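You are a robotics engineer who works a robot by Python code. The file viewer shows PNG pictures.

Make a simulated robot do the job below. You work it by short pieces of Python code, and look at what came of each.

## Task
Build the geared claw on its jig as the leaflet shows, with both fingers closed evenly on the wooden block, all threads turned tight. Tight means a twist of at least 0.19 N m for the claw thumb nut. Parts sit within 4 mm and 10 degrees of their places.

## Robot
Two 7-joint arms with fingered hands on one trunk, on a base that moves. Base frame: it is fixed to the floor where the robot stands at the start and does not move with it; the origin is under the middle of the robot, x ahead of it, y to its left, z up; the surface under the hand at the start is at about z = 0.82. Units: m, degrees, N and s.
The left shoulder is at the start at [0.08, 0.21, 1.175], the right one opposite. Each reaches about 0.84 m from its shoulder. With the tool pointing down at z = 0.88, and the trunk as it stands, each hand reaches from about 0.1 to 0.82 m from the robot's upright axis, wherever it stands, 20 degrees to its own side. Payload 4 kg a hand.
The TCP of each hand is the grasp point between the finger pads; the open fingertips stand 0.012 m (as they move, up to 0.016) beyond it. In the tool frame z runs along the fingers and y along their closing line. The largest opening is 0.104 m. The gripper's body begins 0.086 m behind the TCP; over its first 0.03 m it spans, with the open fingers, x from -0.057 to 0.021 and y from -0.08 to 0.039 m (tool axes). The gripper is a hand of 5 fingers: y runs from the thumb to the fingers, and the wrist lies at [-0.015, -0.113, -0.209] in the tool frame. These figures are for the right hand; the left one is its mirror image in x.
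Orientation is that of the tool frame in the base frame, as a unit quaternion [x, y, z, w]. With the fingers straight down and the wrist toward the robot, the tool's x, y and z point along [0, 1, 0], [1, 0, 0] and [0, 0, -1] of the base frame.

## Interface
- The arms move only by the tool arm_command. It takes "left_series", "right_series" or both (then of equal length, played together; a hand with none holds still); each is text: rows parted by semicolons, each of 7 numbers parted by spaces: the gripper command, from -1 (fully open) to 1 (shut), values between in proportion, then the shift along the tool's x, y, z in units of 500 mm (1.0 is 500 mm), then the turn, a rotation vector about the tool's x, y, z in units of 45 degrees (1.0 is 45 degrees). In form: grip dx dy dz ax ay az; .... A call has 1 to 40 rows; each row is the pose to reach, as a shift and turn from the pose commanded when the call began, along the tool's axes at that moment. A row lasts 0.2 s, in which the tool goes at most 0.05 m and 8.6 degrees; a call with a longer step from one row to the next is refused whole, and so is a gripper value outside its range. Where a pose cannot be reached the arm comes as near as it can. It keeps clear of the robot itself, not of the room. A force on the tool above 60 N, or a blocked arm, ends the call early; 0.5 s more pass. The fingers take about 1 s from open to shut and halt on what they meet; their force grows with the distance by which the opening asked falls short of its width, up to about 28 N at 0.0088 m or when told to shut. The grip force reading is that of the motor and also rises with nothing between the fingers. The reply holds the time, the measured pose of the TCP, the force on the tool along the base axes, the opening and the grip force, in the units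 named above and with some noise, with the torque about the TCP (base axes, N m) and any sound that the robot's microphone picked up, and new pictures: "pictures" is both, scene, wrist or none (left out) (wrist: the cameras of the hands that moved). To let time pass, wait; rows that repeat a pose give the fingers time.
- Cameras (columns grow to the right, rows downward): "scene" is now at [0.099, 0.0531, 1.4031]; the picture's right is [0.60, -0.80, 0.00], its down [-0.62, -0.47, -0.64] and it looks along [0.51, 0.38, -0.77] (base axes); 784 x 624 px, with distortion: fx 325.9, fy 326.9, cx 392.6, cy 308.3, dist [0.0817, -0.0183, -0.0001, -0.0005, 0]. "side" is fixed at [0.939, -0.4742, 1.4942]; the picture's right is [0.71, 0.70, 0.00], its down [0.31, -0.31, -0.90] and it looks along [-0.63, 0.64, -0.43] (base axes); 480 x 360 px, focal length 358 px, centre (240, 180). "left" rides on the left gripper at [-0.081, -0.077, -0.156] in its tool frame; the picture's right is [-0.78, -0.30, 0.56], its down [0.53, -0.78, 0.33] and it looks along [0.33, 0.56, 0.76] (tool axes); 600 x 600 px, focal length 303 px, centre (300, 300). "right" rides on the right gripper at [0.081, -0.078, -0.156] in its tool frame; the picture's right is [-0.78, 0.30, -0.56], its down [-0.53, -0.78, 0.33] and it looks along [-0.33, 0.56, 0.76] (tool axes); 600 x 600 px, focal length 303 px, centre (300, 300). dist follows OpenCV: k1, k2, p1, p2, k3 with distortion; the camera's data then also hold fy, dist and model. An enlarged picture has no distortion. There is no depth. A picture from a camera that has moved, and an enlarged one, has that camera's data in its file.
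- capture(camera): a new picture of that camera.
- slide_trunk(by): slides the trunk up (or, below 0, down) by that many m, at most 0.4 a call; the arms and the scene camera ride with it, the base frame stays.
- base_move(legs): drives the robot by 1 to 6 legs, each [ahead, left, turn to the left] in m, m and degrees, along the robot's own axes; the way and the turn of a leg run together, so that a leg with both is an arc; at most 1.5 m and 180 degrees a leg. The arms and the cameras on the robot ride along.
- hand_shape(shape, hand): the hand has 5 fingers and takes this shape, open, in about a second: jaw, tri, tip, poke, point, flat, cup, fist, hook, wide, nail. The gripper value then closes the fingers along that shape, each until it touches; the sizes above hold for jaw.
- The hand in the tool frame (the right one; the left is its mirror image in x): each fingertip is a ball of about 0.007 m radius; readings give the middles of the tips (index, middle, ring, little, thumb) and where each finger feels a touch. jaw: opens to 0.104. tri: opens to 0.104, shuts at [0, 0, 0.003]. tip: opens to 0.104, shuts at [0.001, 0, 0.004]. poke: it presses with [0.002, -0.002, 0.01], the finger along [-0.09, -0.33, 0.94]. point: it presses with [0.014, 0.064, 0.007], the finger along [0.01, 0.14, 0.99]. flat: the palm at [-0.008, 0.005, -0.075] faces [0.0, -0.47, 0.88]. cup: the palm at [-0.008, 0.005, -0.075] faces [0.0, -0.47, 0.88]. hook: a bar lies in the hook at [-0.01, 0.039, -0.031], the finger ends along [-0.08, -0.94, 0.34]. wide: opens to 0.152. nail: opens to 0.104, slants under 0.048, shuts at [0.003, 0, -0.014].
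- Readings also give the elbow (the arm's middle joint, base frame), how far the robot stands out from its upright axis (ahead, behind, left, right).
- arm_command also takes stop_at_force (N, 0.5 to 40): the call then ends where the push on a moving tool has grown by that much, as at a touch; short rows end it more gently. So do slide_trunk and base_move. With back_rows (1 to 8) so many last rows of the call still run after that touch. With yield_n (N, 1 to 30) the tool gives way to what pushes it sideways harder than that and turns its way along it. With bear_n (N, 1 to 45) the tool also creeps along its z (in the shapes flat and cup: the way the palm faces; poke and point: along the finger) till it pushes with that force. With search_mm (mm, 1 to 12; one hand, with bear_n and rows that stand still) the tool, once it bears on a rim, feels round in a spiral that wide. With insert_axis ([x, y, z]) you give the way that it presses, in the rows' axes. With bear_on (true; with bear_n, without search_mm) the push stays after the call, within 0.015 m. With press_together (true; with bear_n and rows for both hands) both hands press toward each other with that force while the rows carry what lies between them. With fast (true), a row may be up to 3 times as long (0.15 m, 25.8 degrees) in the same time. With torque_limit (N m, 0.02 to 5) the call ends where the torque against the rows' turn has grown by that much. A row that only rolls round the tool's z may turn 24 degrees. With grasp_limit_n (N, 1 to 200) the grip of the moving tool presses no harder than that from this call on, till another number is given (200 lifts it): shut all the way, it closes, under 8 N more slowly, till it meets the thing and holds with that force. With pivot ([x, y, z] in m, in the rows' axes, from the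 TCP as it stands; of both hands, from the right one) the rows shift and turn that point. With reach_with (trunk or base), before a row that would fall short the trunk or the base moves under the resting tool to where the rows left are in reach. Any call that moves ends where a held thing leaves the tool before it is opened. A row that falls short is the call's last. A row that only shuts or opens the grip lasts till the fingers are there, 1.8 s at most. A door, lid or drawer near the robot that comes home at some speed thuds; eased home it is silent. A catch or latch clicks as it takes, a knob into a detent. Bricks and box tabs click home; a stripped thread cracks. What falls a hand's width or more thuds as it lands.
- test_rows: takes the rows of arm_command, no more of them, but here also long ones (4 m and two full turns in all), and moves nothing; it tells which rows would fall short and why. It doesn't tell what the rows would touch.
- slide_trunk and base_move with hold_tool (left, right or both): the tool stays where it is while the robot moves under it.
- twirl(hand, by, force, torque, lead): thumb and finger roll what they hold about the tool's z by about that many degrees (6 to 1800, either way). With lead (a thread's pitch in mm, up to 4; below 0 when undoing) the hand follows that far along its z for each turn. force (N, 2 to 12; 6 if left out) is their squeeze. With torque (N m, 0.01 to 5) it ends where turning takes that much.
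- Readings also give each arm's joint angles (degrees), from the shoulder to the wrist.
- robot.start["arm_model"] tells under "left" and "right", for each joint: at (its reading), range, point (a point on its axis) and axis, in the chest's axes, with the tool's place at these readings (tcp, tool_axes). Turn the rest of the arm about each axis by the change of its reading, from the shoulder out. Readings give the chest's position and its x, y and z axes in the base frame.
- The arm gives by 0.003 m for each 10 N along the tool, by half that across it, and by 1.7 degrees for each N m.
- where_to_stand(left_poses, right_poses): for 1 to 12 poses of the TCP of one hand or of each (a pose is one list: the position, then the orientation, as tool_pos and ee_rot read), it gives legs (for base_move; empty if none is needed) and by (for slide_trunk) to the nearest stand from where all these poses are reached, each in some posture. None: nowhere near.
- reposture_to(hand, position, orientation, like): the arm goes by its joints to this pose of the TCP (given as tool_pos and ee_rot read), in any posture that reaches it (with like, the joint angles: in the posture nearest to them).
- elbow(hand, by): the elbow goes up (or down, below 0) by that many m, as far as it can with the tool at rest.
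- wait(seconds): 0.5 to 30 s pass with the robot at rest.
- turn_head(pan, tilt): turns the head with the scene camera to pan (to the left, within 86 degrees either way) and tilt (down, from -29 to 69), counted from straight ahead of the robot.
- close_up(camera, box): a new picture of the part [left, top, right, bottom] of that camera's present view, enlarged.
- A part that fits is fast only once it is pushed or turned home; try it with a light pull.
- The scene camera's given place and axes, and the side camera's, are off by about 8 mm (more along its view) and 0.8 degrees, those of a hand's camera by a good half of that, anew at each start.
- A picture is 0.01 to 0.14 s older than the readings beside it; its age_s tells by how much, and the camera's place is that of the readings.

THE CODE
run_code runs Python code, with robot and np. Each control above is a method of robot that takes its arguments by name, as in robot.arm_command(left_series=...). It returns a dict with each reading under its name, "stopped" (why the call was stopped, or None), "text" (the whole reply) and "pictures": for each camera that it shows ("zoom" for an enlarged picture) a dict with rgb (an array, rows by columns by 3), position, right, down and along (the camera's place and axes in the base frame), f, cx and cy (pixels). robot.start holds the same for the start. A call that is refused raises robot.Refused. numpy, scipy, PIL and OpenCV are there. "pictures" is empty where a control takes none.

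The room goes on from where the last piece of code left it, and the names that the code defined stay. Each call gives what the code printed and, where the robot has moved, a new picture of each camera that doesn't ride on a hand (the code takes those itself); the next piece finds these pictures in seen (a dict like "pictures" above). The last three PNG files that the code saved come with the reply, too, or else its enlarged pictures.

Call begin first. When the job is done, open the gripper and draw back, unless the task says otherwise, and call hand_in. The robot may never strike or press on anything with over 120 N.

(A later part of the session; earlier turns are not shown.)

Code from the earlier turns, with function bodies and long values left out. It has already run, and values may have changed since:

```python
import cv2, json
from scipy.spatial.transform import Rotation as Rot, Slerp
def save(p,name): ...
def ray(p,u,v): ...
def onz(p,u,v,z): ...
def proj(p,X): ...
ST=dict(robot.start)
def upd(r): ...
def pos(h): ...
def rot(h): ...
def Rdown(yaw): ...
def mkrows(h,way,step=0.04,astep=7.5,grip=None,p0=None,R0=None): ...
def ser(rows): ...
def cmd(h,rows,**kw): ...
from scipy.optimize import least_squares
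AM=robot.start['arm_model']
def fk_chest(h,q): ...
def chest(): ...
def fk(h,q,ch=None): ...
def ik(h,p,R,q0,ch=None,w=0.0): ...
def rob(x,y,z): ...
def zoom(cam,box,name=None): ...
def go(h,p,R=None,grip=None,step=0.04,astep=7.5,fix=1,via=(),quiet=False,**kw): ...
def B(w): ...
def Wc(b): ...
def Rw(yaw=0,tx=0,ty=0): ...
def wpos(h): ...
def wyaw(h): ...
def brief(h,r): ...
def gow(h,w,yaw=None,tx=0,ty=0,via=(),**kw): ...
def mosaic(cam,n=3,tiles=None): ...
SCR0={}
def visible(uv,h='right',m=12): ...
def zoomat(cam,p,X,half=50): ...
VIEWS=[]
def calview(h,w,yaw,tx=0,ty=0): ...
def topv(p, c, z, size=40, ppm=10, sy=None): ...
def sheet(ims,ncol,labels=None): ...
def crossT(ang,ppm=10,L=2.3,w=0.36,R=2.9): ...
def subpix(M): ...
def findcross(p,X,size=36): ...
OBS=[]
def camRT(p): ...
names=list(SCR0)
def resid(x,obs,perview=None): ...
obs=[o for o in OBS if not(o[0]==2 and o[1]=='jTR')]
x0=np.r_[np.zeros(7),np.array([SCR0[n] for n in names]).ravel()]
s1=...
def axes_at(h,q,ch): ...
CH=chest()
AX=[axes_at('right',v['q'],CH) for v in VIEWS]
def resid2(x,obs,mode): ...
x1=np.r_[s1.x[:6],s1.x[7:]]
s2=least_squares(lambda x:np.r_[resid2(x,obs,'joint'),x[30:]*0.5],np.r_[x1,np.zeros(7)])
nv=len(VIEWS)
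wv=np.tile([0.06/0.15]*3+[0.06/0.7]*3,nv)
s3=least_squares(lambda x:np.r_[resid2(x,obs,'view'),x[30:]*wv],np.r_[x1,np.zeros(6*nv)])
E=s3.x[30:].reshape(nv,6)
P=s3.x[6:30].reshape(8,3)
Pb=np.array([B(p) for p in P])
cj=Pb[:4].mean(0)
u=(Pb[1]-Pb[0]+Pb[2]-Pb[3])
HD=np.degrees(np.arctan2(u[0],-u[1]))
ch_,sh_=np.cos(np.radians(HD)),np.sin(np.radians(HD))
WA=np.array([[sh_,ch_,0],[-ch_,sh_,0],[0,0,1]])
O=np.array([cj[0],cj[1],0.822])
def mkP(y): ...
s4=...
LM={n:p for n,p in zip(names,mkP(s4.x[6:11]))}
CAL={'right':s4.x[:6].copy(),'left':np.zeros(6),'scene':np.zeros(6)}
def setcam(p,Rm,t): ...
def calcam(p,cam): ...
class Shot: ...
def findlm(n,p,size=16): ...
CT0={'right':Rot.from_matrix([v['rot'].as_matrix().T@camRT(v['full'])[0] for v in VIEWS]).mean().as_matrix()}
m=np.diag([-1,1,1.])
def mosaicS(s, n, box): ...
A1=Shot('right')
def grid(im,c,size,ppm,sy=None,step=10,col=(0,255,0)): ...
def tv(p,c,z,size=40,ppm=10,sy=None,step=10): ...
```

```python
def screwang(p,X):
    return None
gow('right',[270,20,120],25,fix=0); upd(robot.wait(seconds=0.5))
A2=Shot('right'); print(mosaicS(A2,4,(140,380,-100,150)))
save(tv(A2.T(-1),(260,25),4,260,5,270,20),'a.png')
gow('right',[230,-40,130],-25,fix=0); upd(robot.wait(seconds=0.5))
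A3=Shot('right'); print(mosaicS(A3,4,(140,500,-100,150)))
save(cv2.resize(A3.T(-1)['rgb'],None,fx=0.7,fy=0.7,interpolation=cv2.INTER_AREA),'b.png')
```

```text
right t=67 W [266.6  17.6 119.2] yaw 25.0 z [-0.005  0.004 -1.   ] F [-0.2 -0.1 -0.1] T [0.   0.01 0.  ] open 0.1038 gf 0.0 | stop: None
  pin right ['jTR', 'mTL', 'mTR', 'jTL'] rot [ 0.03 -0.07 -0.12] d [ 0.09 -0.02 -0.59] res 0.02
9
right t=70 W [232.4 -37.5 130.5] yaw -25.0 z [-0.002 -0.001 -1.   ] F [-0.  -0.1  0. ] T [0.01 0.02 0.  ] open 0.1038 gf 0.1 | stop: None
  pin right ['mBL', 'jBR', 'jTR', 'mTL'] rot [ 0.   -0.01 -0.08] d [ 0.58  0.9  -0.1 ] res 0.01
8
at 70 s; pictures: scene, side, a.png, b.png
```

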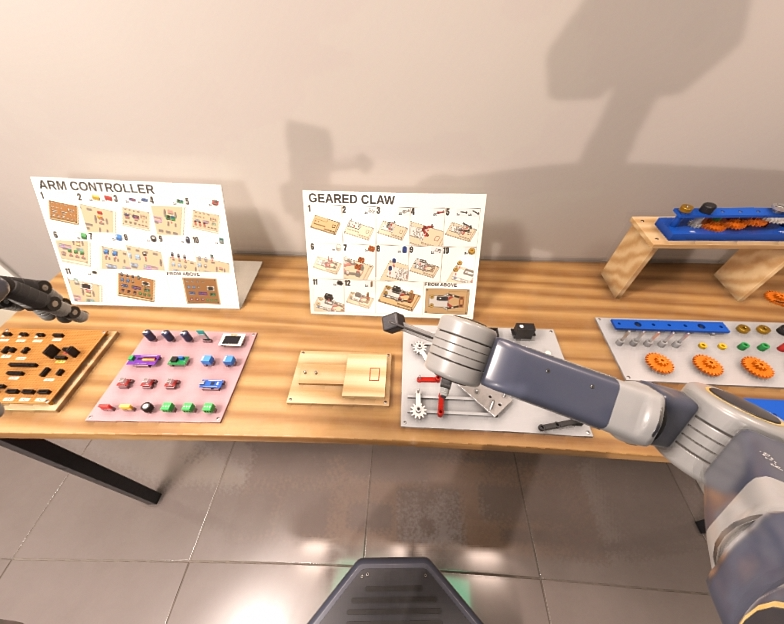

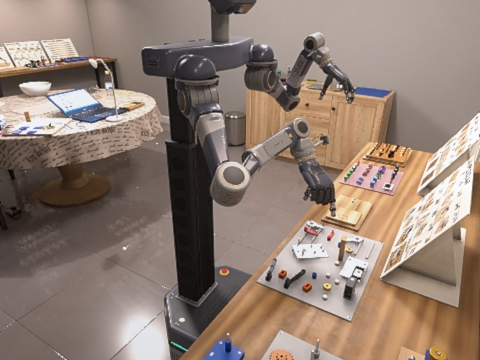

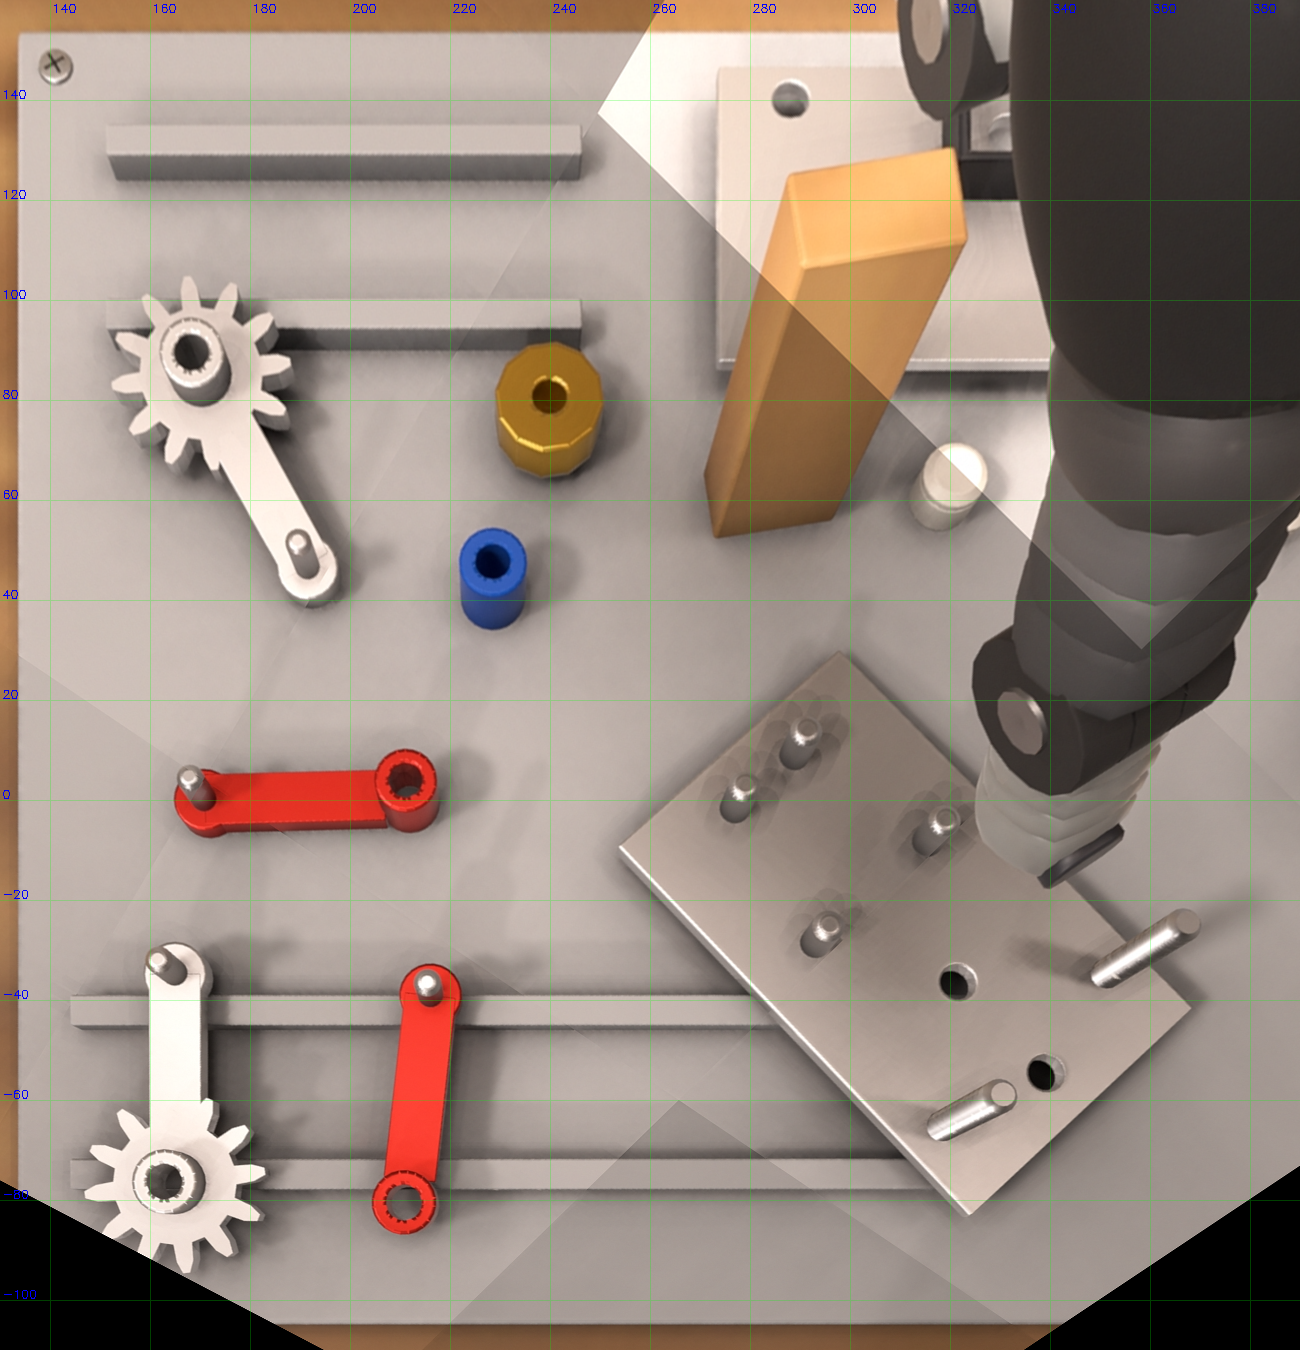

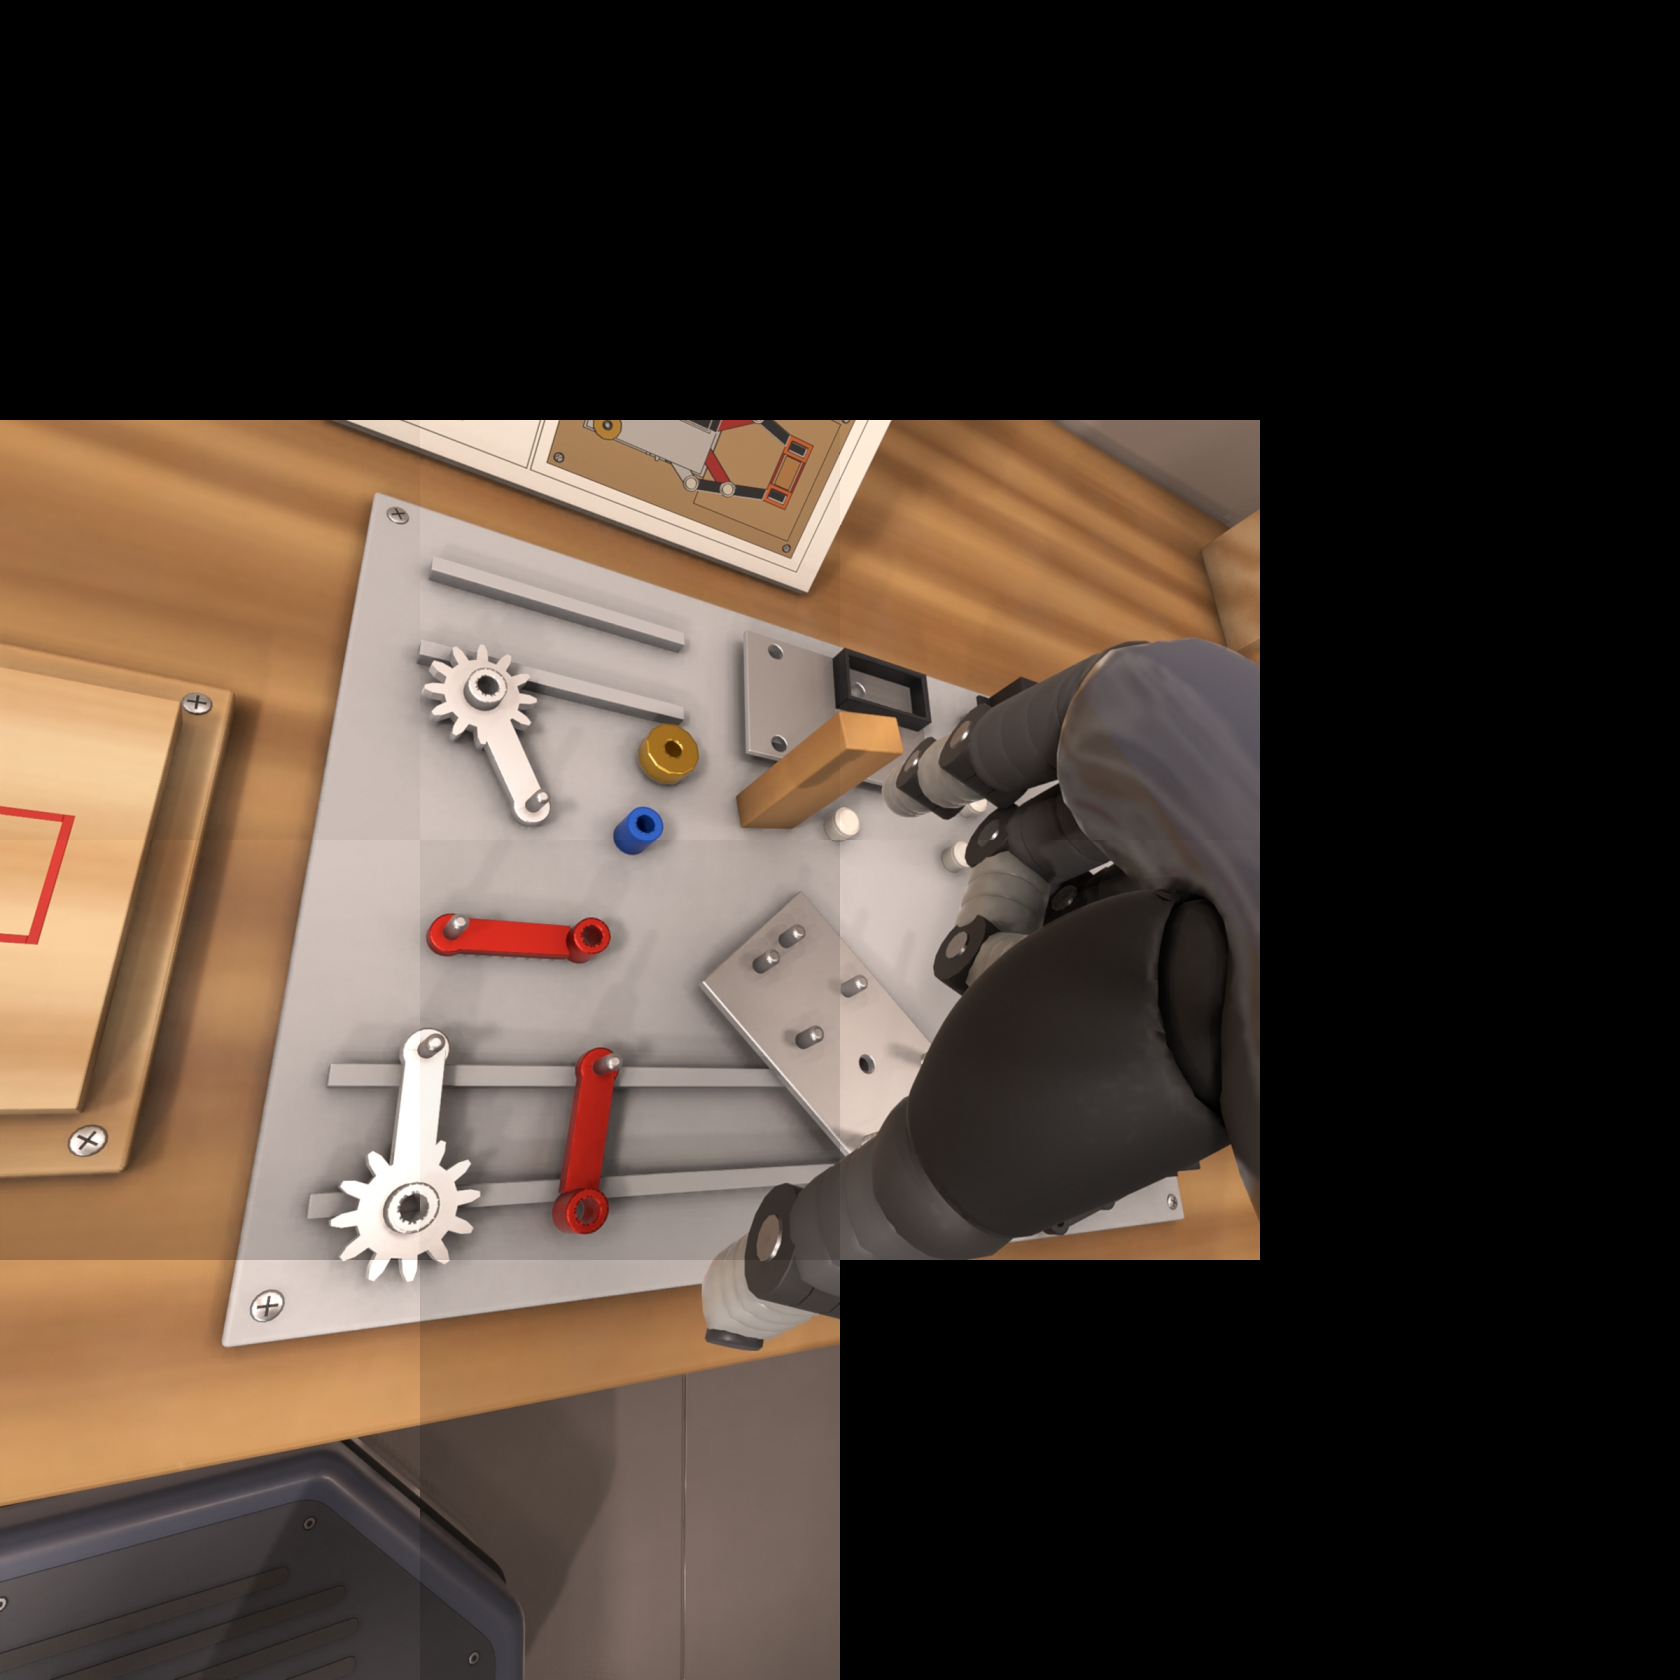

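```python
from scipy.ndimage import map_coordinates
def repin(s):
    for n in LM:
        if n in [o[0] for o in s.ob]: continue
        p=s.best(LM[n],30)
        if p is None: continue
        uv,w,sc=findlm(n,p)
        if sc>0.76: s.ob.append((n,np.array([(uv[0]-p['cx'])/p['f'],(uv[1]-p['cy'])/p['f']]))); s.solve()
    print([o[0] for o in s.ob],(np.degrees(s.w)@WA).round(2),(s.d@WA*1000).round(2),s.res)
for s in(A1,A2,A3): repin(s)
def tri(*obs):
    # obs: (shot or picture, u, v, z) read in a flattened view
    A=np.zeros((3,3)); b=np.zeros(3); L=[]
    for s,u,v,z in obs:
        o=Wc(s.t if hasattr(s,'t') else s['position']); d=np.array([u,v,z],float)-o; d/=np.linalg.norm(d)
        M=np.eye(3)-np.outer(d,d); A+=M; b+=M@o; L.append((o,M))
    X=np.linalg.solve(A,b); return X.round(2),round(max(np.linalg.norm(M@(X-o)) for o,M in L),2)
def projW(p,X):
    Xb=O+(np.asarray(X,float)/1000)@WA.T-p['position']
    z=Xb@p['along']; return np.stack([p['cx']+p['f']*(Xb@p['right'])/z,p['cy']+p['f']*(Xb@p['down'])/z],-1),z
def circ(c,r,n=28,a0=0,a1=360):
    a=np.radians(np.linspace(a0,a1,n,endpoint=False))
    return np.c_[c[0]+r*np.cos(a),c[1]+r*np.sin(a),np.full(n,c[2]),-np.sin(a),np.cos(a),np.zeros(n)]
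def seg(a,b,step=2.0,trim=0.8):
    a=np.array(a,float);b=np.array(b,float);L=np.linalg.norm(b-a);d=(b-a)/L
    t=np.linspace(trim,L-trim,max(2,int(L/step))); return np.c_[a+t[:,None]*d,np.tile(d,(len(t),1))]
def poly(pts,z=None,step=2.0,closed=True,trim=0.8):
    pts=[list(p)+([z] if z is not None else []) for p in pts]
    return np.vstack([seg(pts[i],pts[(i+1)%len(pts)],step,trim) for i in range(len(pts)-(0 if closed else 1))])
def rect(u0,u1,v0,v1,z,step=2.0): return poly([(u0,v0),(u1,v0),(u1,v1),(u0,v1)],z,step)
def PR(pose):  # pose: x,y,z,yaw,tiltU,tiltV (deg; tilts about W axes)
    return Rot.from_rotvec(np.radians([pose[4],pose[5],0])).as_matrix()@Rot.from_euler('z',pose[3],degrees=True).as_matrix()
def xf(M,pose):
    R=PR(pose); return np.c_[M[:,:3]@R.T+np.array(pose[:3]),M[:,3:6]@R.T]
def xp(pt,pose): return PR(pose)@np.array(pt,float)+np.array(pose[:3])
def edges(p,M,rng):
    if '_g' not in p: p['_g']=cv2.GaussianBlur(p['rgb'].astype(np.float32),(0,0),0.8)
    G=p['_g']; uv,z=projW(p,M[:,:3]); uv2,_=projW(p,M[:,:3]+0.1*M[:,3:6])
    t=uv2-uv; t/=np.linalg.norm(t,axis=1)[:,None]+1e-9; n=np.c_[-t[:,1],t[:,0]]
    ppm=p['f']/z/1000; R=max(2.0,rng*np.median(ppm)); ss=np.arange(-R-1,R+1.01,0.5)
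    prof=0
    for k in(-1.5,0,1.5):
        xy=uv[:,None,:]+ss[None,:,None]*n[:,None,:]+k*t[:,None,:]-0.5
        prof=prof+np.stack([map_coordinates(G[...,c],[xy[...,1],xy[...,0]],order=1,mode='nearest') for c in range(3)],-1)/3
    lp=np.sqrt(np.clip(prof,0,None)+10)*22
    g=np.linalg.norm(lp[:,2:]-lp[:,:-2],axis=2); s2=ss[1:-1]
    pk=np.zeros_like(g,bool); pk[:,1:-1]=(g[:,1:-1]>=g[:,2:])&(g[:,1:-1]>=g[:,:-2])
    sc=np.sqrt(g)*np.exp(-0.5*(s2/(R*0.7))**2)*pk; k=sc.argmax(1); i=np.arange(len(k)); k=np.clip(k,1,g.shape[1]-2)
    den=g[i,k-1]-2*g[i,k]+g[i,k+1]; off=s2[k]+0.5*np.clip((g[i,k-1]-g[i,k+1])/(2*np.where(abs(den)<1e-6,-1,den)),-1,1)
    h,w=G.shape[:2]; ok=(g[i,k]>3)&pk[i,k]&(uv[:,0]>R)&(uv[:,0]<w-R)&(uv[:,1]>R)&(uv[:,1]<h-R)&(z>0)
    ui=np.clip(uv.astype(int),0,[w-1,h-1]); ok&=G[ui[:,1],ui[:,0]].sum(1)>1
    return uv+off[:,None]*n,n,ok*np.clip(g[i,k]/12,0,1),ppm
def fit(fn,x0,pics,sig,rngs=(1.5,1.0,0.6,0.4,0.3),masks=None,verbose=True):
    # fn(x)->edge samples in W; sig: prior sigma of each parameter (0: fixed)
    x0=np.array(x0,float); sig=np.array(sig,float); fr=sig>0; x=x0.copy()
    for rg in rngs:
        M=fn(x); E=[edges(p,M,rg) for p in pics]
        if masks: E=[(a,n,w*(m(M) if m else 1),ppm) for (a,n,w,ppm),m in zip(E,masks)]
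        def rs(y):
            xx=x.copy(); xx[fr]=y; P=fn(xx)[:,:3]
            return [((projW(p,P)[0]-a)*n).sum(1)/ppm for p,(a,n,w,ppm) in zip(pics,E)]
        y=x[fr].copy()
        for it in range(4):
            r0=np.concatenate(rs(y)); w0=np.concatenate([e[2] for e in E]); W=w0/(1+(r0/(rg*0.3))**2)**(1 if it else 0.5)
            J=np.stack([(np.concatenate(rs(y+1e-3*np.eye(len(y))[k]))-r0)/1e-3 for k in range(len(y))],1)
            Hs=J.T@(W[:,None]*J)/0.3**2+np.diag(1/sig[fr]**2); y=y-np.linalg.solve(Hs,J.T@(W*r0)/0.3**2+(y-x0[fr])/sig[fr]**2)
        x[fr]=y
    if verbose: print('  fit',x.round(2),'inl',['%.2f'%(((abs(r)<0.15)&(e[2]>0.3)).sum()/max(1,len(r))) for r,e in zip(rs(y),E)])
    return x
def over(p,M,pad=25,size=500,col=(0,255,0),M2=None,c=None,half=None):
    uv,z=projW(p,M[:,:3])
    if c is None: lo=uv.min(0)-pad; hi=uv.max(0)+pad; c2=(lo+hi)/2; hf=(hi-lo).max()/2
    else: c2,zz=projW(p,np.array(c,float)); hf=half*p['f']/zz/1000
    s=size/(2*hf); A=np.array([[s,0,(hf-c2[0]+0.5)*s-0.5],[0,s,(hf-c2[1]+0.5)*s-0.5]])
    im=cv2.warpAffine(p['rgb'],A,(size,size),flags=cv2.INTER_CUBIC)
    for MM,cl in((M,col),(M2,(255,0,255))):
        if MM is None: continue
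        for a in (projW(p,MM[:,:3])[0]-c2+hf)*s-0.5: cv2.circle(im,(int(a[0]*16),int(a[1]*16)),16,cl,-1,cv2.LINE_AA,4)
    return im
a2=lambda x,y:(A2,130+x/5,160-y/5,4); a1=lambda x,y:(A1,128+x/4,160-y/4,4)
print('corner',tri(a2(840,651),a1(672,523)),tri(a2(1190,1008),a1(935,812)))
print('hole',tri(a2(958,981),a1(749,791)),'pin top',tri(a2(947,818),a1(720,666)),tri(a2(807,728),a1(615,593)),'stud top',tri(a2(1184,922),a1(850,764)))
print('top plate hole',tri(a2(790,97),a1(618,84)),'corner',tri(a2(719,68),a1(562,60)),tri(a2(717,360),a1(562,293)))
print('block top',tri(a2(790,176),a1(400,195)),tri(a2(953,148),a1(531,174)),tri(a2(967,241),a1(543,248)),tri(a2(803,268),a1(412,270)),'bottom',tri(a2(715,538),a1(581,430)),tri(a2(833,520),a1(672,415)))
print('nut',tri(a2(549,394),a1(419,323)),'cap',tri(a2(955,473),a1(751,384)),'rail',tri(a2(107,125),a1(78,104)),tri(a2(581,125),a1(458,104)))
```

```text
['mTL', 'mTR'] [0.02 0.02 0.08] [-0.17 -0.25  0.88] 0.003210287123517609
['jTR', 'mTL', 'mTR', 'jTL'] [ 0.03 -0.07 -0.12] [ 0.09 -0.02 -0.59] 0.022510139881996828
['mBL', 'jBR', 'jTR', 'mTL', 'mBR'] [ 0.01  0.02 -0.08] [ 0.65  0.88 -0.19] 0.007161738694158124
corner (array([297.08,  28.25,   7.45]), np.float64(0.03)) (array([362.38, -43.26,  14.46]), np.float64(0.1))
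hole (array([317.81, -38.17,  14.59]), np.float64(0.03)) pin top (array([312.96,  -9.41,  22.46]), np.float64(0.03)) (array([287.59,   8.22,  19.81]), np.float64(0.13)) stud top (array([346.04, -33.51,  43.11]), np.float64(0.03))
top plate hole (array([285.87, 132.38,  13.29]), np.float64(0.14)) corner (array([272.25, 138.37,  12.92]), np.float64(0.09)) (array([271.98,  82.47,  12.24]), np.float64(0.05))
block top (array([271.08,  65.33,  77.85]), np.float64(0.04)) (array([294.38,  69.03,  78.07]), np.float64(0.14)) (array([296.46,  55.94,  77.89]), np.float64(0.07)) (array([273.01,  52.25,  77.57]), np.float64(0.11)) bottom (array([273.07,  52.66,   3.55]), np.float64(0.02)) (array([296.35,  55.7 ,   4.91]), np.float64(0.17))
nut (array([239.3 ,  73.58,  15.71]), np.float64(0.13)) cap (array([317.85,  60.2 ,  12.88]), np.float64(0.07)) rail (array([153.34, 129.42,  10.53]), np.float64(0.06)) (array([245.77, 129.61,  10.28]), np.float64(0.07))
at 70 s; pictures: none, as the robot has not moved
```

```python
def mBase(g):
    x1,w,h1,h2,rh,gx,gy,lx,ly,ph,sx,sy,sh=g
    return np.vstack([rect(-90,x1,-w,w,0,3),circ((h1,0,0),rh),circ((h2,0,0),rh)]+[circ((a,b*s,ph),1.5,12) for a,b in((gx,gy),(lx,ly)) for s in(1,-1)]+[circ((sx,sy*s,sh),2.4,16) for s in(1,-1)])
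g0=[8,30,-82,-57,3.6,-32,15,-2,8,10,-74,22,28]
# start pose from measured points
Pm=np.array([[8,-30,0],[-90,-30,0],[-57,0,0],[-32,-15,10],[-2,-8,10],[-74,-22,28]],float)
Pw=np.array([[297.08,28.25,7.45],[362.38,-43.26,14.46],[317.81,-38.17,14.59],[312.96,-9.41,22.46],[287.59,8.22,19.81],[346.04,-33.51,43.11]])
sp=least_squares(lambda x:np.array([xp(a,x) for a in Pm]).ravel()-Pw.ravel(),[300,0,10,130,0,0]); print(sp.x,sp.fun.round(1))
pics=[A.T(-1) for A in(A1,A2,A3)]
xb=fit(lambda x:xf(mBase(x[6:]),x[:6]),np.r_[sp.x,g0],pics,[2]*6+[1]*13,rngs=(2,1.5,1,0.6,0.4,0.3))
Mb=xf(mBase(xb[6:]),xb[:6])
gow('right',[30,-10,110],30,fix=0); upd(robot.wait(seconds=0.5))
J1=Shot('right'); print(mosaicS(J1,4,(-100,100,-55,55)))
gow('right',[30,-30,110],90,fix=0); upd(robot.wait(seconds=0.5))
J2=Shot('right'); print(mosaicS(J2,4,(-100,100,-55,55)))
save(sheet([over(p,Mb,size=600) for p in pics[:2]],2),'a.png')
save(np.vstack([tv(J.T(-1),(0,0),16,220,5,130) for J in(J1,J2)]),'b.png')
```

```text
[280.0115   3.254   10.6404 131.969   -6.5045   0.5902] [-0.1  0.8  0.1  0.1 -0.1  0.6  0.3 -0.7  0.5 -0.3  0.1 -0.7 -0.2  0.   0.3  0.1 -0.2 -0.8]
Traceback (most recent call last):
  File "code21", line 11, in <module>
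    xb=fit(lambda x:xf(mBase(x[6:]),x[:6]),np.r_[sp.x,g0],pics,[2]*6+[1]*13,rngs=(2,1.5,1,0.6,0.4,0.3))
  File "code20", line 65, in fit
    r0=np.concatenate(rs(y)); w0=np.concatenate([e[2] for e in E]); W=w0/(1+(r0/(rg*0.3))**2)**(1 if it else 0.5)
                      ~~^^^
  File "code20", line 62, in rs
    return [((projW(p,P)[0]-a)*n).sum(1)/ppm for p,(a,n,w,ppm) in zip(pics,E)]
              ~~~~~~~~~~~~~^~
ValueError: operands could not be broadcast together with shapes (238,2) (240,2)
at 70 s; pictures: none, as the robot has not moved
```

```python
_FZ={'mode':None,'n':[],'i':0}
def seg(a,b,step=2.0,trim=0.8):
    a=np.array(a,float);b=np.array(b,float);L=np.linalg.norm(b-a);d=(b-a)/L; n=max(2,int(L/step))
    if _FZ['mode']=='rec': _FZ['n'].append(n)
    elif _FZ['mode']=='play': n=_FZ['n'][_FZ['i']]; _FZ['i']+=1
    t=np.linspace(trim,L-trim,n); return np.c_[a+t[:,None]*d,np.tile(d,(len(t),1))]
_fit0=fit
def fit(fn,x0,*a,**k):
    _FZ.update(mode='rec',n=[]); fn(np.array(x0,float))
    def f2(x): _FZ.update(mode='play',i=0); return fn(x)
    try: return _fit0(f2,x0,*a,**k)
    finally: _FZ['mode']=None
xb=fit(lambda x:xf(mBase(x[6:]),x[:6]),np.r_[sp.x,g0],pics,[2]*6+[1]*13,rngs=(2,1.5,1,0.6,0.4,0.3))
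Mb=xf(mBase(xb[6:]),xb[:6])
gow('right',[30,-10,110],30,fix=0); upd(robot.wait(seconds=0.5))
J1=Shot('right'); print(mosaicS(J1,4,(-100,100,-55,55)))
gow('right',[30,-30,110],90,fix=0); upd(robot.wait(seconds=0.5))
J2=Shot('right'); print(mosaicS(J2,4,(-100,100,-55,55)))
save(sheet([over(p,Mb,size=600) for p in pics[:2]],2),'a.png')
save(np.vstack([tv(J.T(-1),(0,0),16,220,5,130) for J in(J1,J2)]),'b.png')
```

```text
fit [280.29   2.92   9.41 132.34  -6.16   0.3    7.63  30.07 -80.38 -56.24   3.46 -31.97  15.01  -1.89   8.    11.14 -73.56  22.16  28.72] inl ['0.47', '0.75', '0.36']
right t=72 W [ 30.3 -10.7 111.1] yaw 30.0 z [ 0.005  0.004 -1.   ] F [0.4 0.  0.7] T [-0.06  0.02 -0.02] open 0.1038 gf 0.1 | stop: None
  pin right ['jBL', 'mBL', 'jTL'] rot [-0.04 -0.05 -0.03] d [ 0.18  0.67 -0.22] res 0.01
6
right t=76 W [ 30.  -30.5 107.2] yaw 90.3 z [-0.002 -0.002 -1.   ] F [ 0.2 -0.  -0.4] T [-0.02 -0.01  0.  ] open 0.1038 gf 0.0 | stop: None
  pin right ['mBL', 'jBR', 'jTR', 'jBL'] rot [ 0.08 -0.01 -0.06] d [ 0.09 -0.38 -0.17] res 0.02
6
at 76 s; pictures: scene, side, a.png, b.png
```

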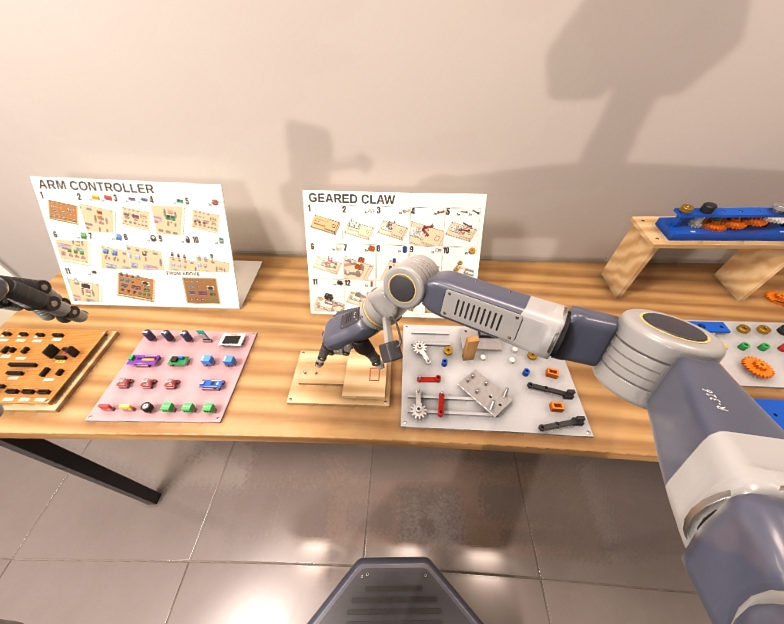

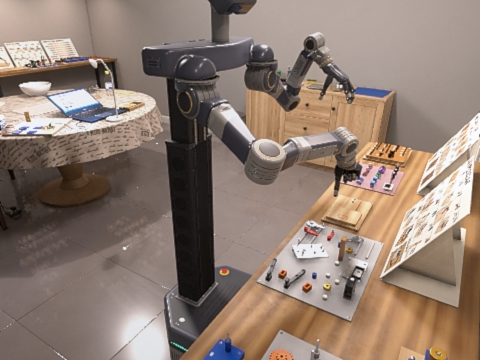

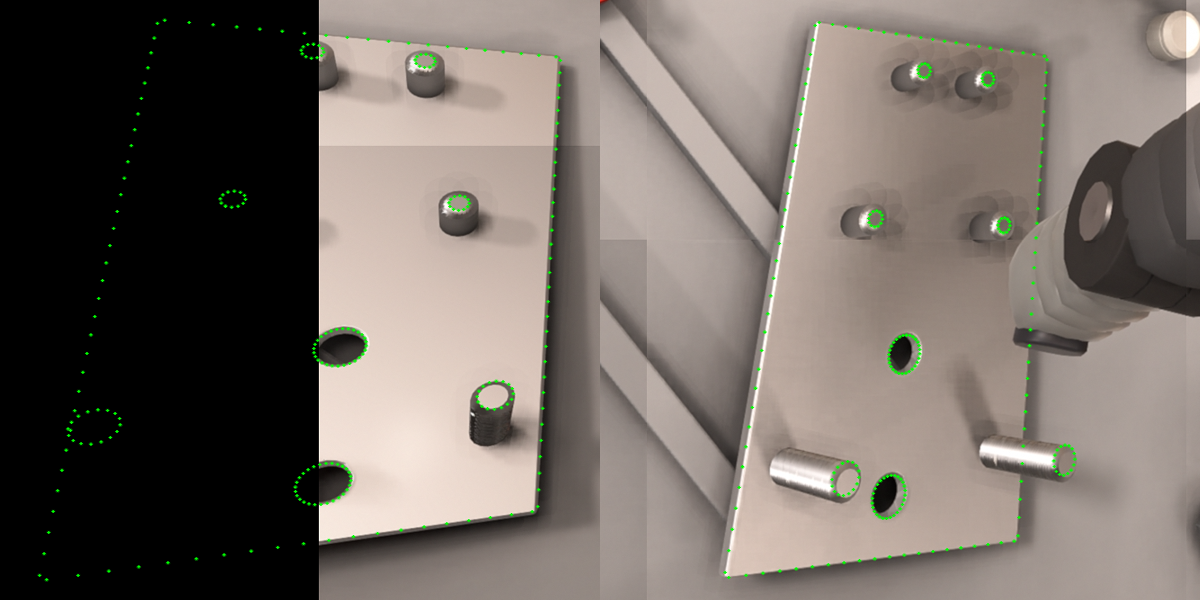

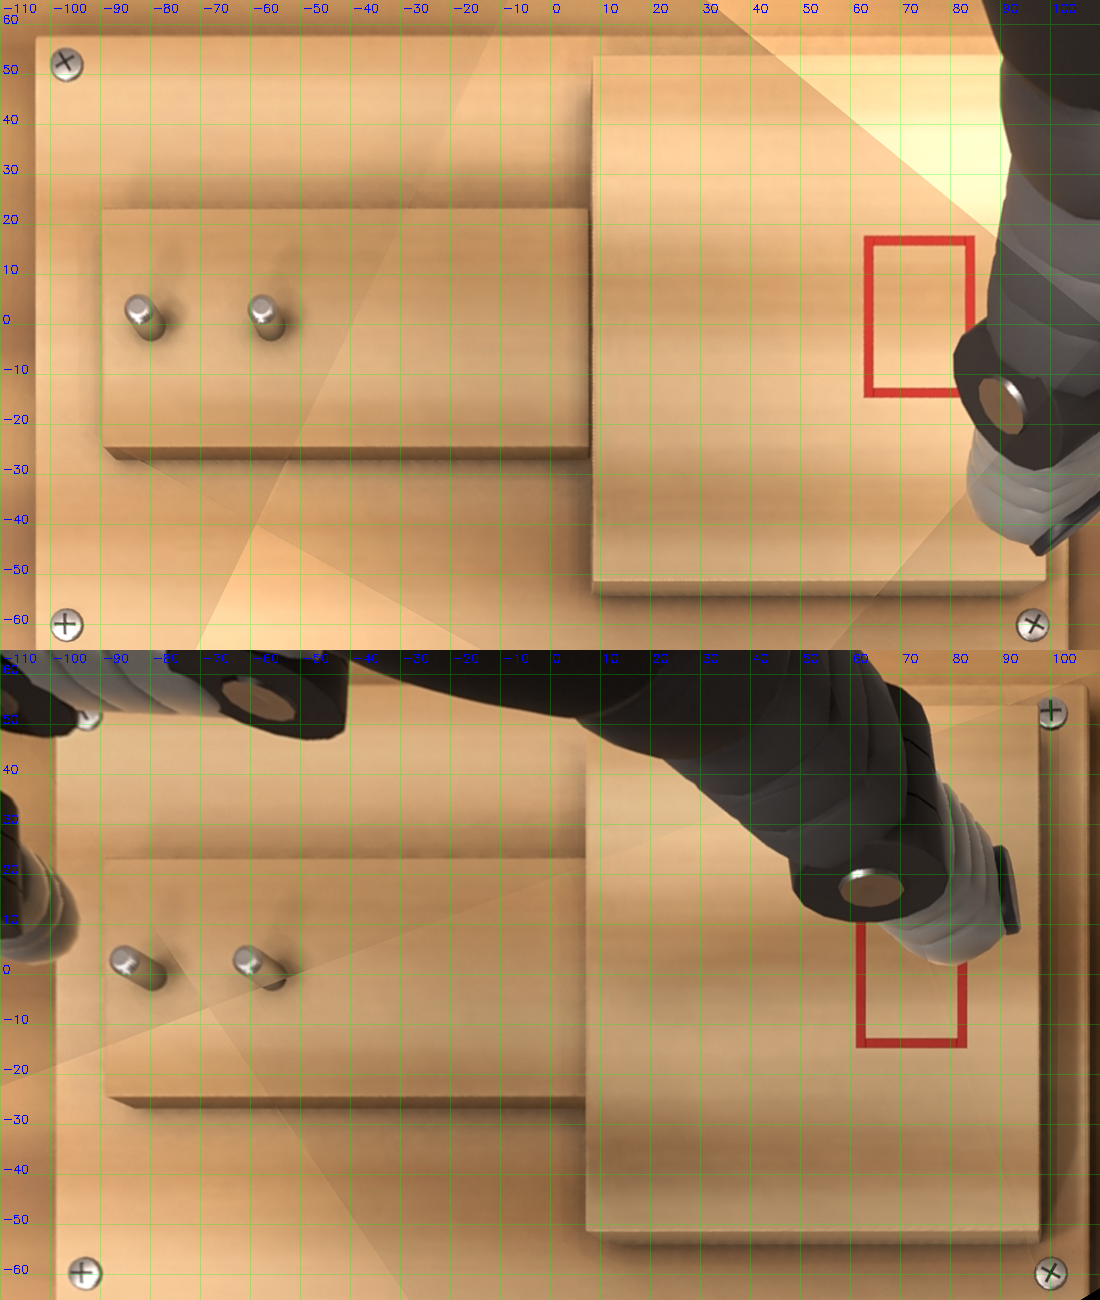

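```python
jp=[J1.T(-1),J2.T(-1)]
print('pedestal');x=fit(lambda x:np.vstack([seg((x[0],x[1],x[2]),(7,x[1],x[2])),seg((x[0],-x[1],x[2]),(7,-x[1],x[2])),seg((x[0],-23,x[2]),(x[0],23,x[2]))]),[-90,24,15.5],jp,[1,1,1],rngs=(0.8,0.5,0.3))
print('red');xr=fit(lambda x:np.vstack([rect(x[0]-11,x[0]+11,x[1]-16,x[1]+16,x[2],1.5),rect(x[0]-9,x[0]+9,x[1]-14,x[1]+14,x[2],1.5)]),[72.7,0,19.5],jp,[1,1,1],rngs=(0.8,0.5,0.3))
print('platform');x=fit(lambda x:rect(x[0],x[1],-x[2],x[2],x[3]),[8,98,52,19.5],jp,[1]*4,rngs=(0.8,0.5,0.3))
j1=lambda x,y:(J1,-110+x/5,65-y/5,16); j2=lambda x,y:(J2,-110+x/5,65-(y-650)/5,16)
print(tri(j1(137,307),j2(122,958)),tri(j1(261,307),j2(244,958)))
for u in(-80,-56): x=fit(lambda x:circ(x[:3],x[3],20),[u,0,23.5,1.7],jp,[1,1,1,0.3],rngs=(0.6,0.4,0.3))
Mr=np.vstack([rect(xr[0]-11,xr[0]+11,-16,16,xr[2],1.5),rect(xr[0]-9,xr[0]+9,-14,14,xr[2],1.5)])
ims=[over(jp[0],Mr,size=400),over(jp[1],circ(x[:3],x[3],20),size=400,c=(-68,0,20),half=20)]
gow('right',[250,-40,130],45,fix=0,via=[(100,-40,130)]); upd(robot.wait(seconds=0.5))
A4=Shot('right'); print(mosaicS(A4,5,(140,340,-100,150)))
save(sheet(ims,2),'a.png')
def view(S_,c,half,size=450,M=None): 
    ims=[]
    for s in S_:
        p=s.best(c,5)
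        if p is not None: ims.append(over(p,M if M is not None else np.zeros((0,6)),size=size,c=c,half=half))
    return ims
save(sheet(view((A2,A3,A4),(178,70,10),40)+view((A2,A3,A4),(186,-62,12),42)+view((A1,A2,A4),(320,110,12),60),3),'b.png')
```

```text
pedestal
  fit [-89.94  23.92  14.76] inl ['0.99', '0.82']
red
  fit [72.81 -0.01 19.41] inl ['0.85', '0.62']
platform
  fit [ 8.35 97.92 51.96 18.8 ] inl ['0.71', '0.77']
(array([-80.43,   0.38,  22.44]), np.float64(0.0)) (array([-56.1 ,  -0.02,  23.27]), np.float64(0.01))
  fit [-79.93  -0.11  23.71   1.48] inl ['0.85', '0.50']
  fit [-56.01   0.04  23.36   1.43] inl ['0.90', '0.90']
right t=79 W [249.8 -40.9 131. ] yaw 44.9 z [-0.001 -0.002 -1.   ] F [-0.3  0.1  0.1] T [0.   0.   0.04] open 0.1038 gf 0.1 | stop: None
  pin right ['mBL', 'jBR', 'jTR', 'jBL'] rot [ 0.02  0.03 -0.1 ] d [ 0.36  0.72 -0.08] res 0.01
6
at 80 s; pictures: scene, side, a.png, b.png
```

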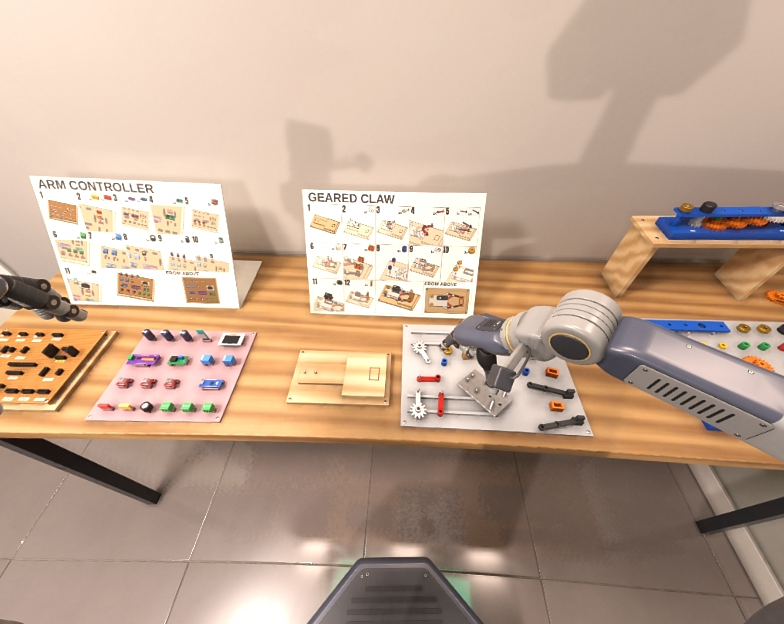

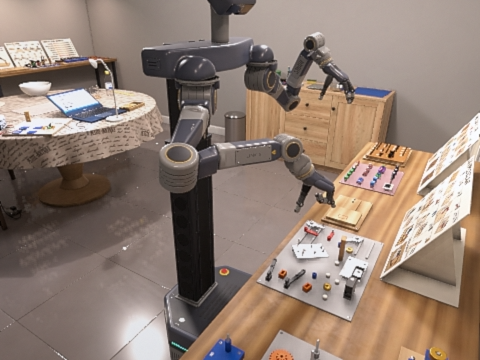

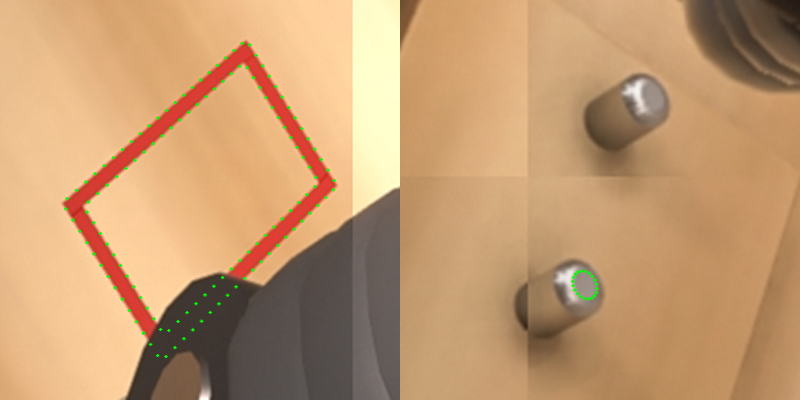

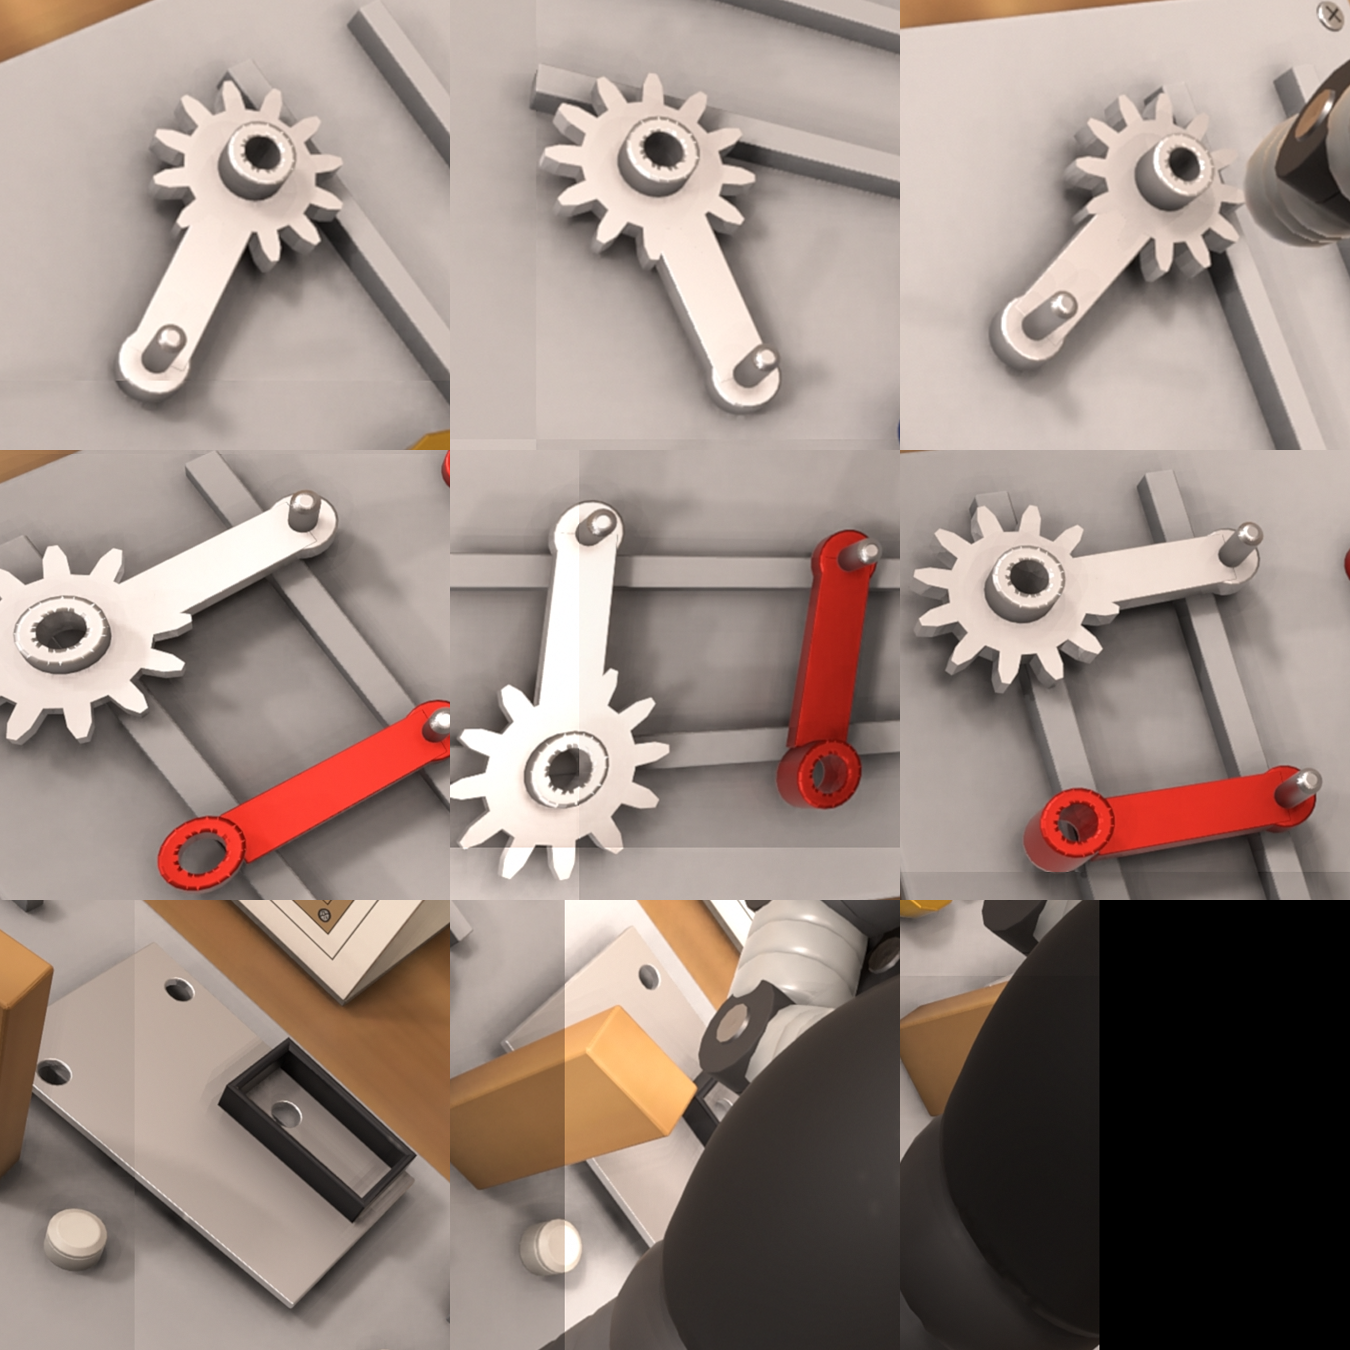

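```python
for n,(a,b) in dict(rTL=(-1,1),rTR=(1,1),rBR=(1,-1),rBL=(-1,-1)).items(): LM[n]=np.array([72.8+10*a,15*b,19.4])
def findred(n,p,size):
    X=LM[n]; size+=2; im=topv(p,X,X[2],size,10).astype(np.float32); red=(im[...,0]-im[...,1]*1.0)/(im[...,0]+20)
    a=1 if n[2]=='R' else -1; b=1 if n[1]=='T' else -1
    y,x=(np.mgrid[0:280,0:280]+0.5)/40-3.5; y=-y
    m=((abs(x)<1)&(y*b<1))|((abs(y)<1)&(x*a<1)); T=cv2.GaussianBlur(cv2.resize(m.astype(np.float32),(70,70),interpolation=cv2.INTER_AREA),(0,0),1)
    x,y,sc=subpix(cv2.matchTemplate(red,T,cv2.TM_CCOEFF_NORMED))
    w=np.array([X[0]+(x+35)/10-size/2,X[1]-(y+35)/10+size/2,X[2]])
    return proj(p,B(w)),w,(sc if sc>0.93 else 0)
def findlm(n,p,size=16): return findred(n,p,size) if n[0]=='r' else findcross(p,LM[n],size)
for J in(J1,J2,A2,A4):
    for n in('rTL','rTR','rBR','rBL'):
        p=J.best(LM[n],40)
        if p is not None: _,w,sc=findlm(n,p); print(n,(w-LM[n]).round(2),'%.2f'%sc,end='; ')
    print()
# park right a bit aside, then left observer pose
P=B([-235,-10,85]); R=Rw(-80,tx=-20)
print(WA.T@R.as_matrix())
q,e,mg=ik('left',P,R,[50,50,-80,110,30,-80,40],w=1); print('left',q,e,mg,Wc(fk('left',q)[2][3]),Wc(fk('left',q)[2][5]),wpos('left'))
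for yw in(132,100,0):
  for w in([314,-36,12],[314,-36,100]):
    q,e,mg=ik('right',B(w),Rw(yw),ST['right_joint angles'],w=1); print('right',yw,q.round(0),'%.2f'%e,'%.0f'%mg,Wc(fk('right',q)[2][3]).round(0),Wc(fk('right',q)[2][5]).round(0))
save(np.zeros((8,8,3),np.uint8),'a.png')
```

```text
rTL [ 0.03 -0.04  0.  ] 0.99; rTR [-0.02 -0.04  0.  ] 0.98; rBR [-3.06 -0.09  0.  ] 0.00; rBL [ 0.03 -0.01  0.  ] 0.99; 
rTL [-2.46  1.2   0.  ] 0.00; rTR [-4.1  5.5  0. ] 0.00; rBR [-0.04  0.03  0.  ] 0.99; rBL [-0.    0.03  0.  ] 0.99; 
rTL [-0.07 -0.01  0.  ] 0.99; rTR [-0.08 -0.01  0.  ] 0.99; rBR [-0.08  0.02  0.  ] 0.99; rBL [-0.07  0.02  0.  ] 0.99; 
rTL [-5.5  5.5  0. ] 0.00; rTR [-5.5  5.5  0. ] 0.00; rBR [-5.5  5.5  0. ] 0.00; rBL [-5.5  5.5  0. ] 0.00; 
[[-0.1736  0.9254  0.3368]
 [ 0.9848  0.1632  0.0594]
 [ 0.      0.342  -0.9397]]
left [  54.538    61.8979  -66.6441   36.042   110.2637  -96.2266 -106.2868] 0.006279702556341368 18.77344699684764 [-305.7431 -304.1049  283.923 ] [-413.0095  -26.241   242.7468] [-255.0061 -174.2055  343.4   ]
right 132 [  41.   62.  -91.   58.  101.  -89. -114.] 0.00 26 [ 522. -209.  292.] [388.  51. 221.]
right 132 [  44.   73.  -92.   68.  111.  -92. -106.] 0.00 23 [ 547. -202.  345.] [388.  51. 309.]
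right 100 [ 55.  56. -90.  72.  95. -74. -86.] 0.00 41 [ 553. -269.  265.] [423.  -2. 221.]
right 100 [ 57.  69. -91.  81. 106. -76. -78.] 0.02 39 [ 582. -257.  324.] [423.  -2. 309.]
right 0 [  72.   47. -112.  105.   12.  -62.   56.] 0.00 35 [ 558. -344.  230.] [ 329. -149.  221.]
right 0 [  66.   58. -102.  116.   26.  -73.   58.] 0.00 31 [ 582. -308.  277.] [ 329. -149.  309.]
at 80 s; pictures: a.png
```

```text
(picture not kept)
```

```python
P=B([-260,-70,240]); R=Rw(-50,tx=-15)
q,e,mg=ik('left',P,R,[55,55,-80,90,60,-80,-30],w=1); print('left',q,e,mg,Wc(fk('left',q)[2][3]))
r=upd(robot.hand_shape(shape='tip',hand='left'))
try:
    r=upd(robot.reposture_to(hand='left',position=list(P),orientation=list(R.as_quat()),like=list(q))); brief('left',r); print(ST['left_joint angles'])
    gow('left',[-215,-30,95],-60,tx=-20,grip=0.6); print(ST['left_joint angles'])
    upd(robot.wait(seconds=0.5))
    L=Shot('left',sig=(0.6,5),maxlm=6); save(L.full,'a.png')
except robot.Refused as ex: print(ex)
```

```text
left [ 82.5519  61.1222 -58.5281  84.9626 101.5356 -88.2625 -56.7512] 0.0021703177448059055 24.448071533115908 [-333.9546 -425.7131  278.2543]
it found no way there; nothing moved
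at 81 s; pictures: scene, side
```

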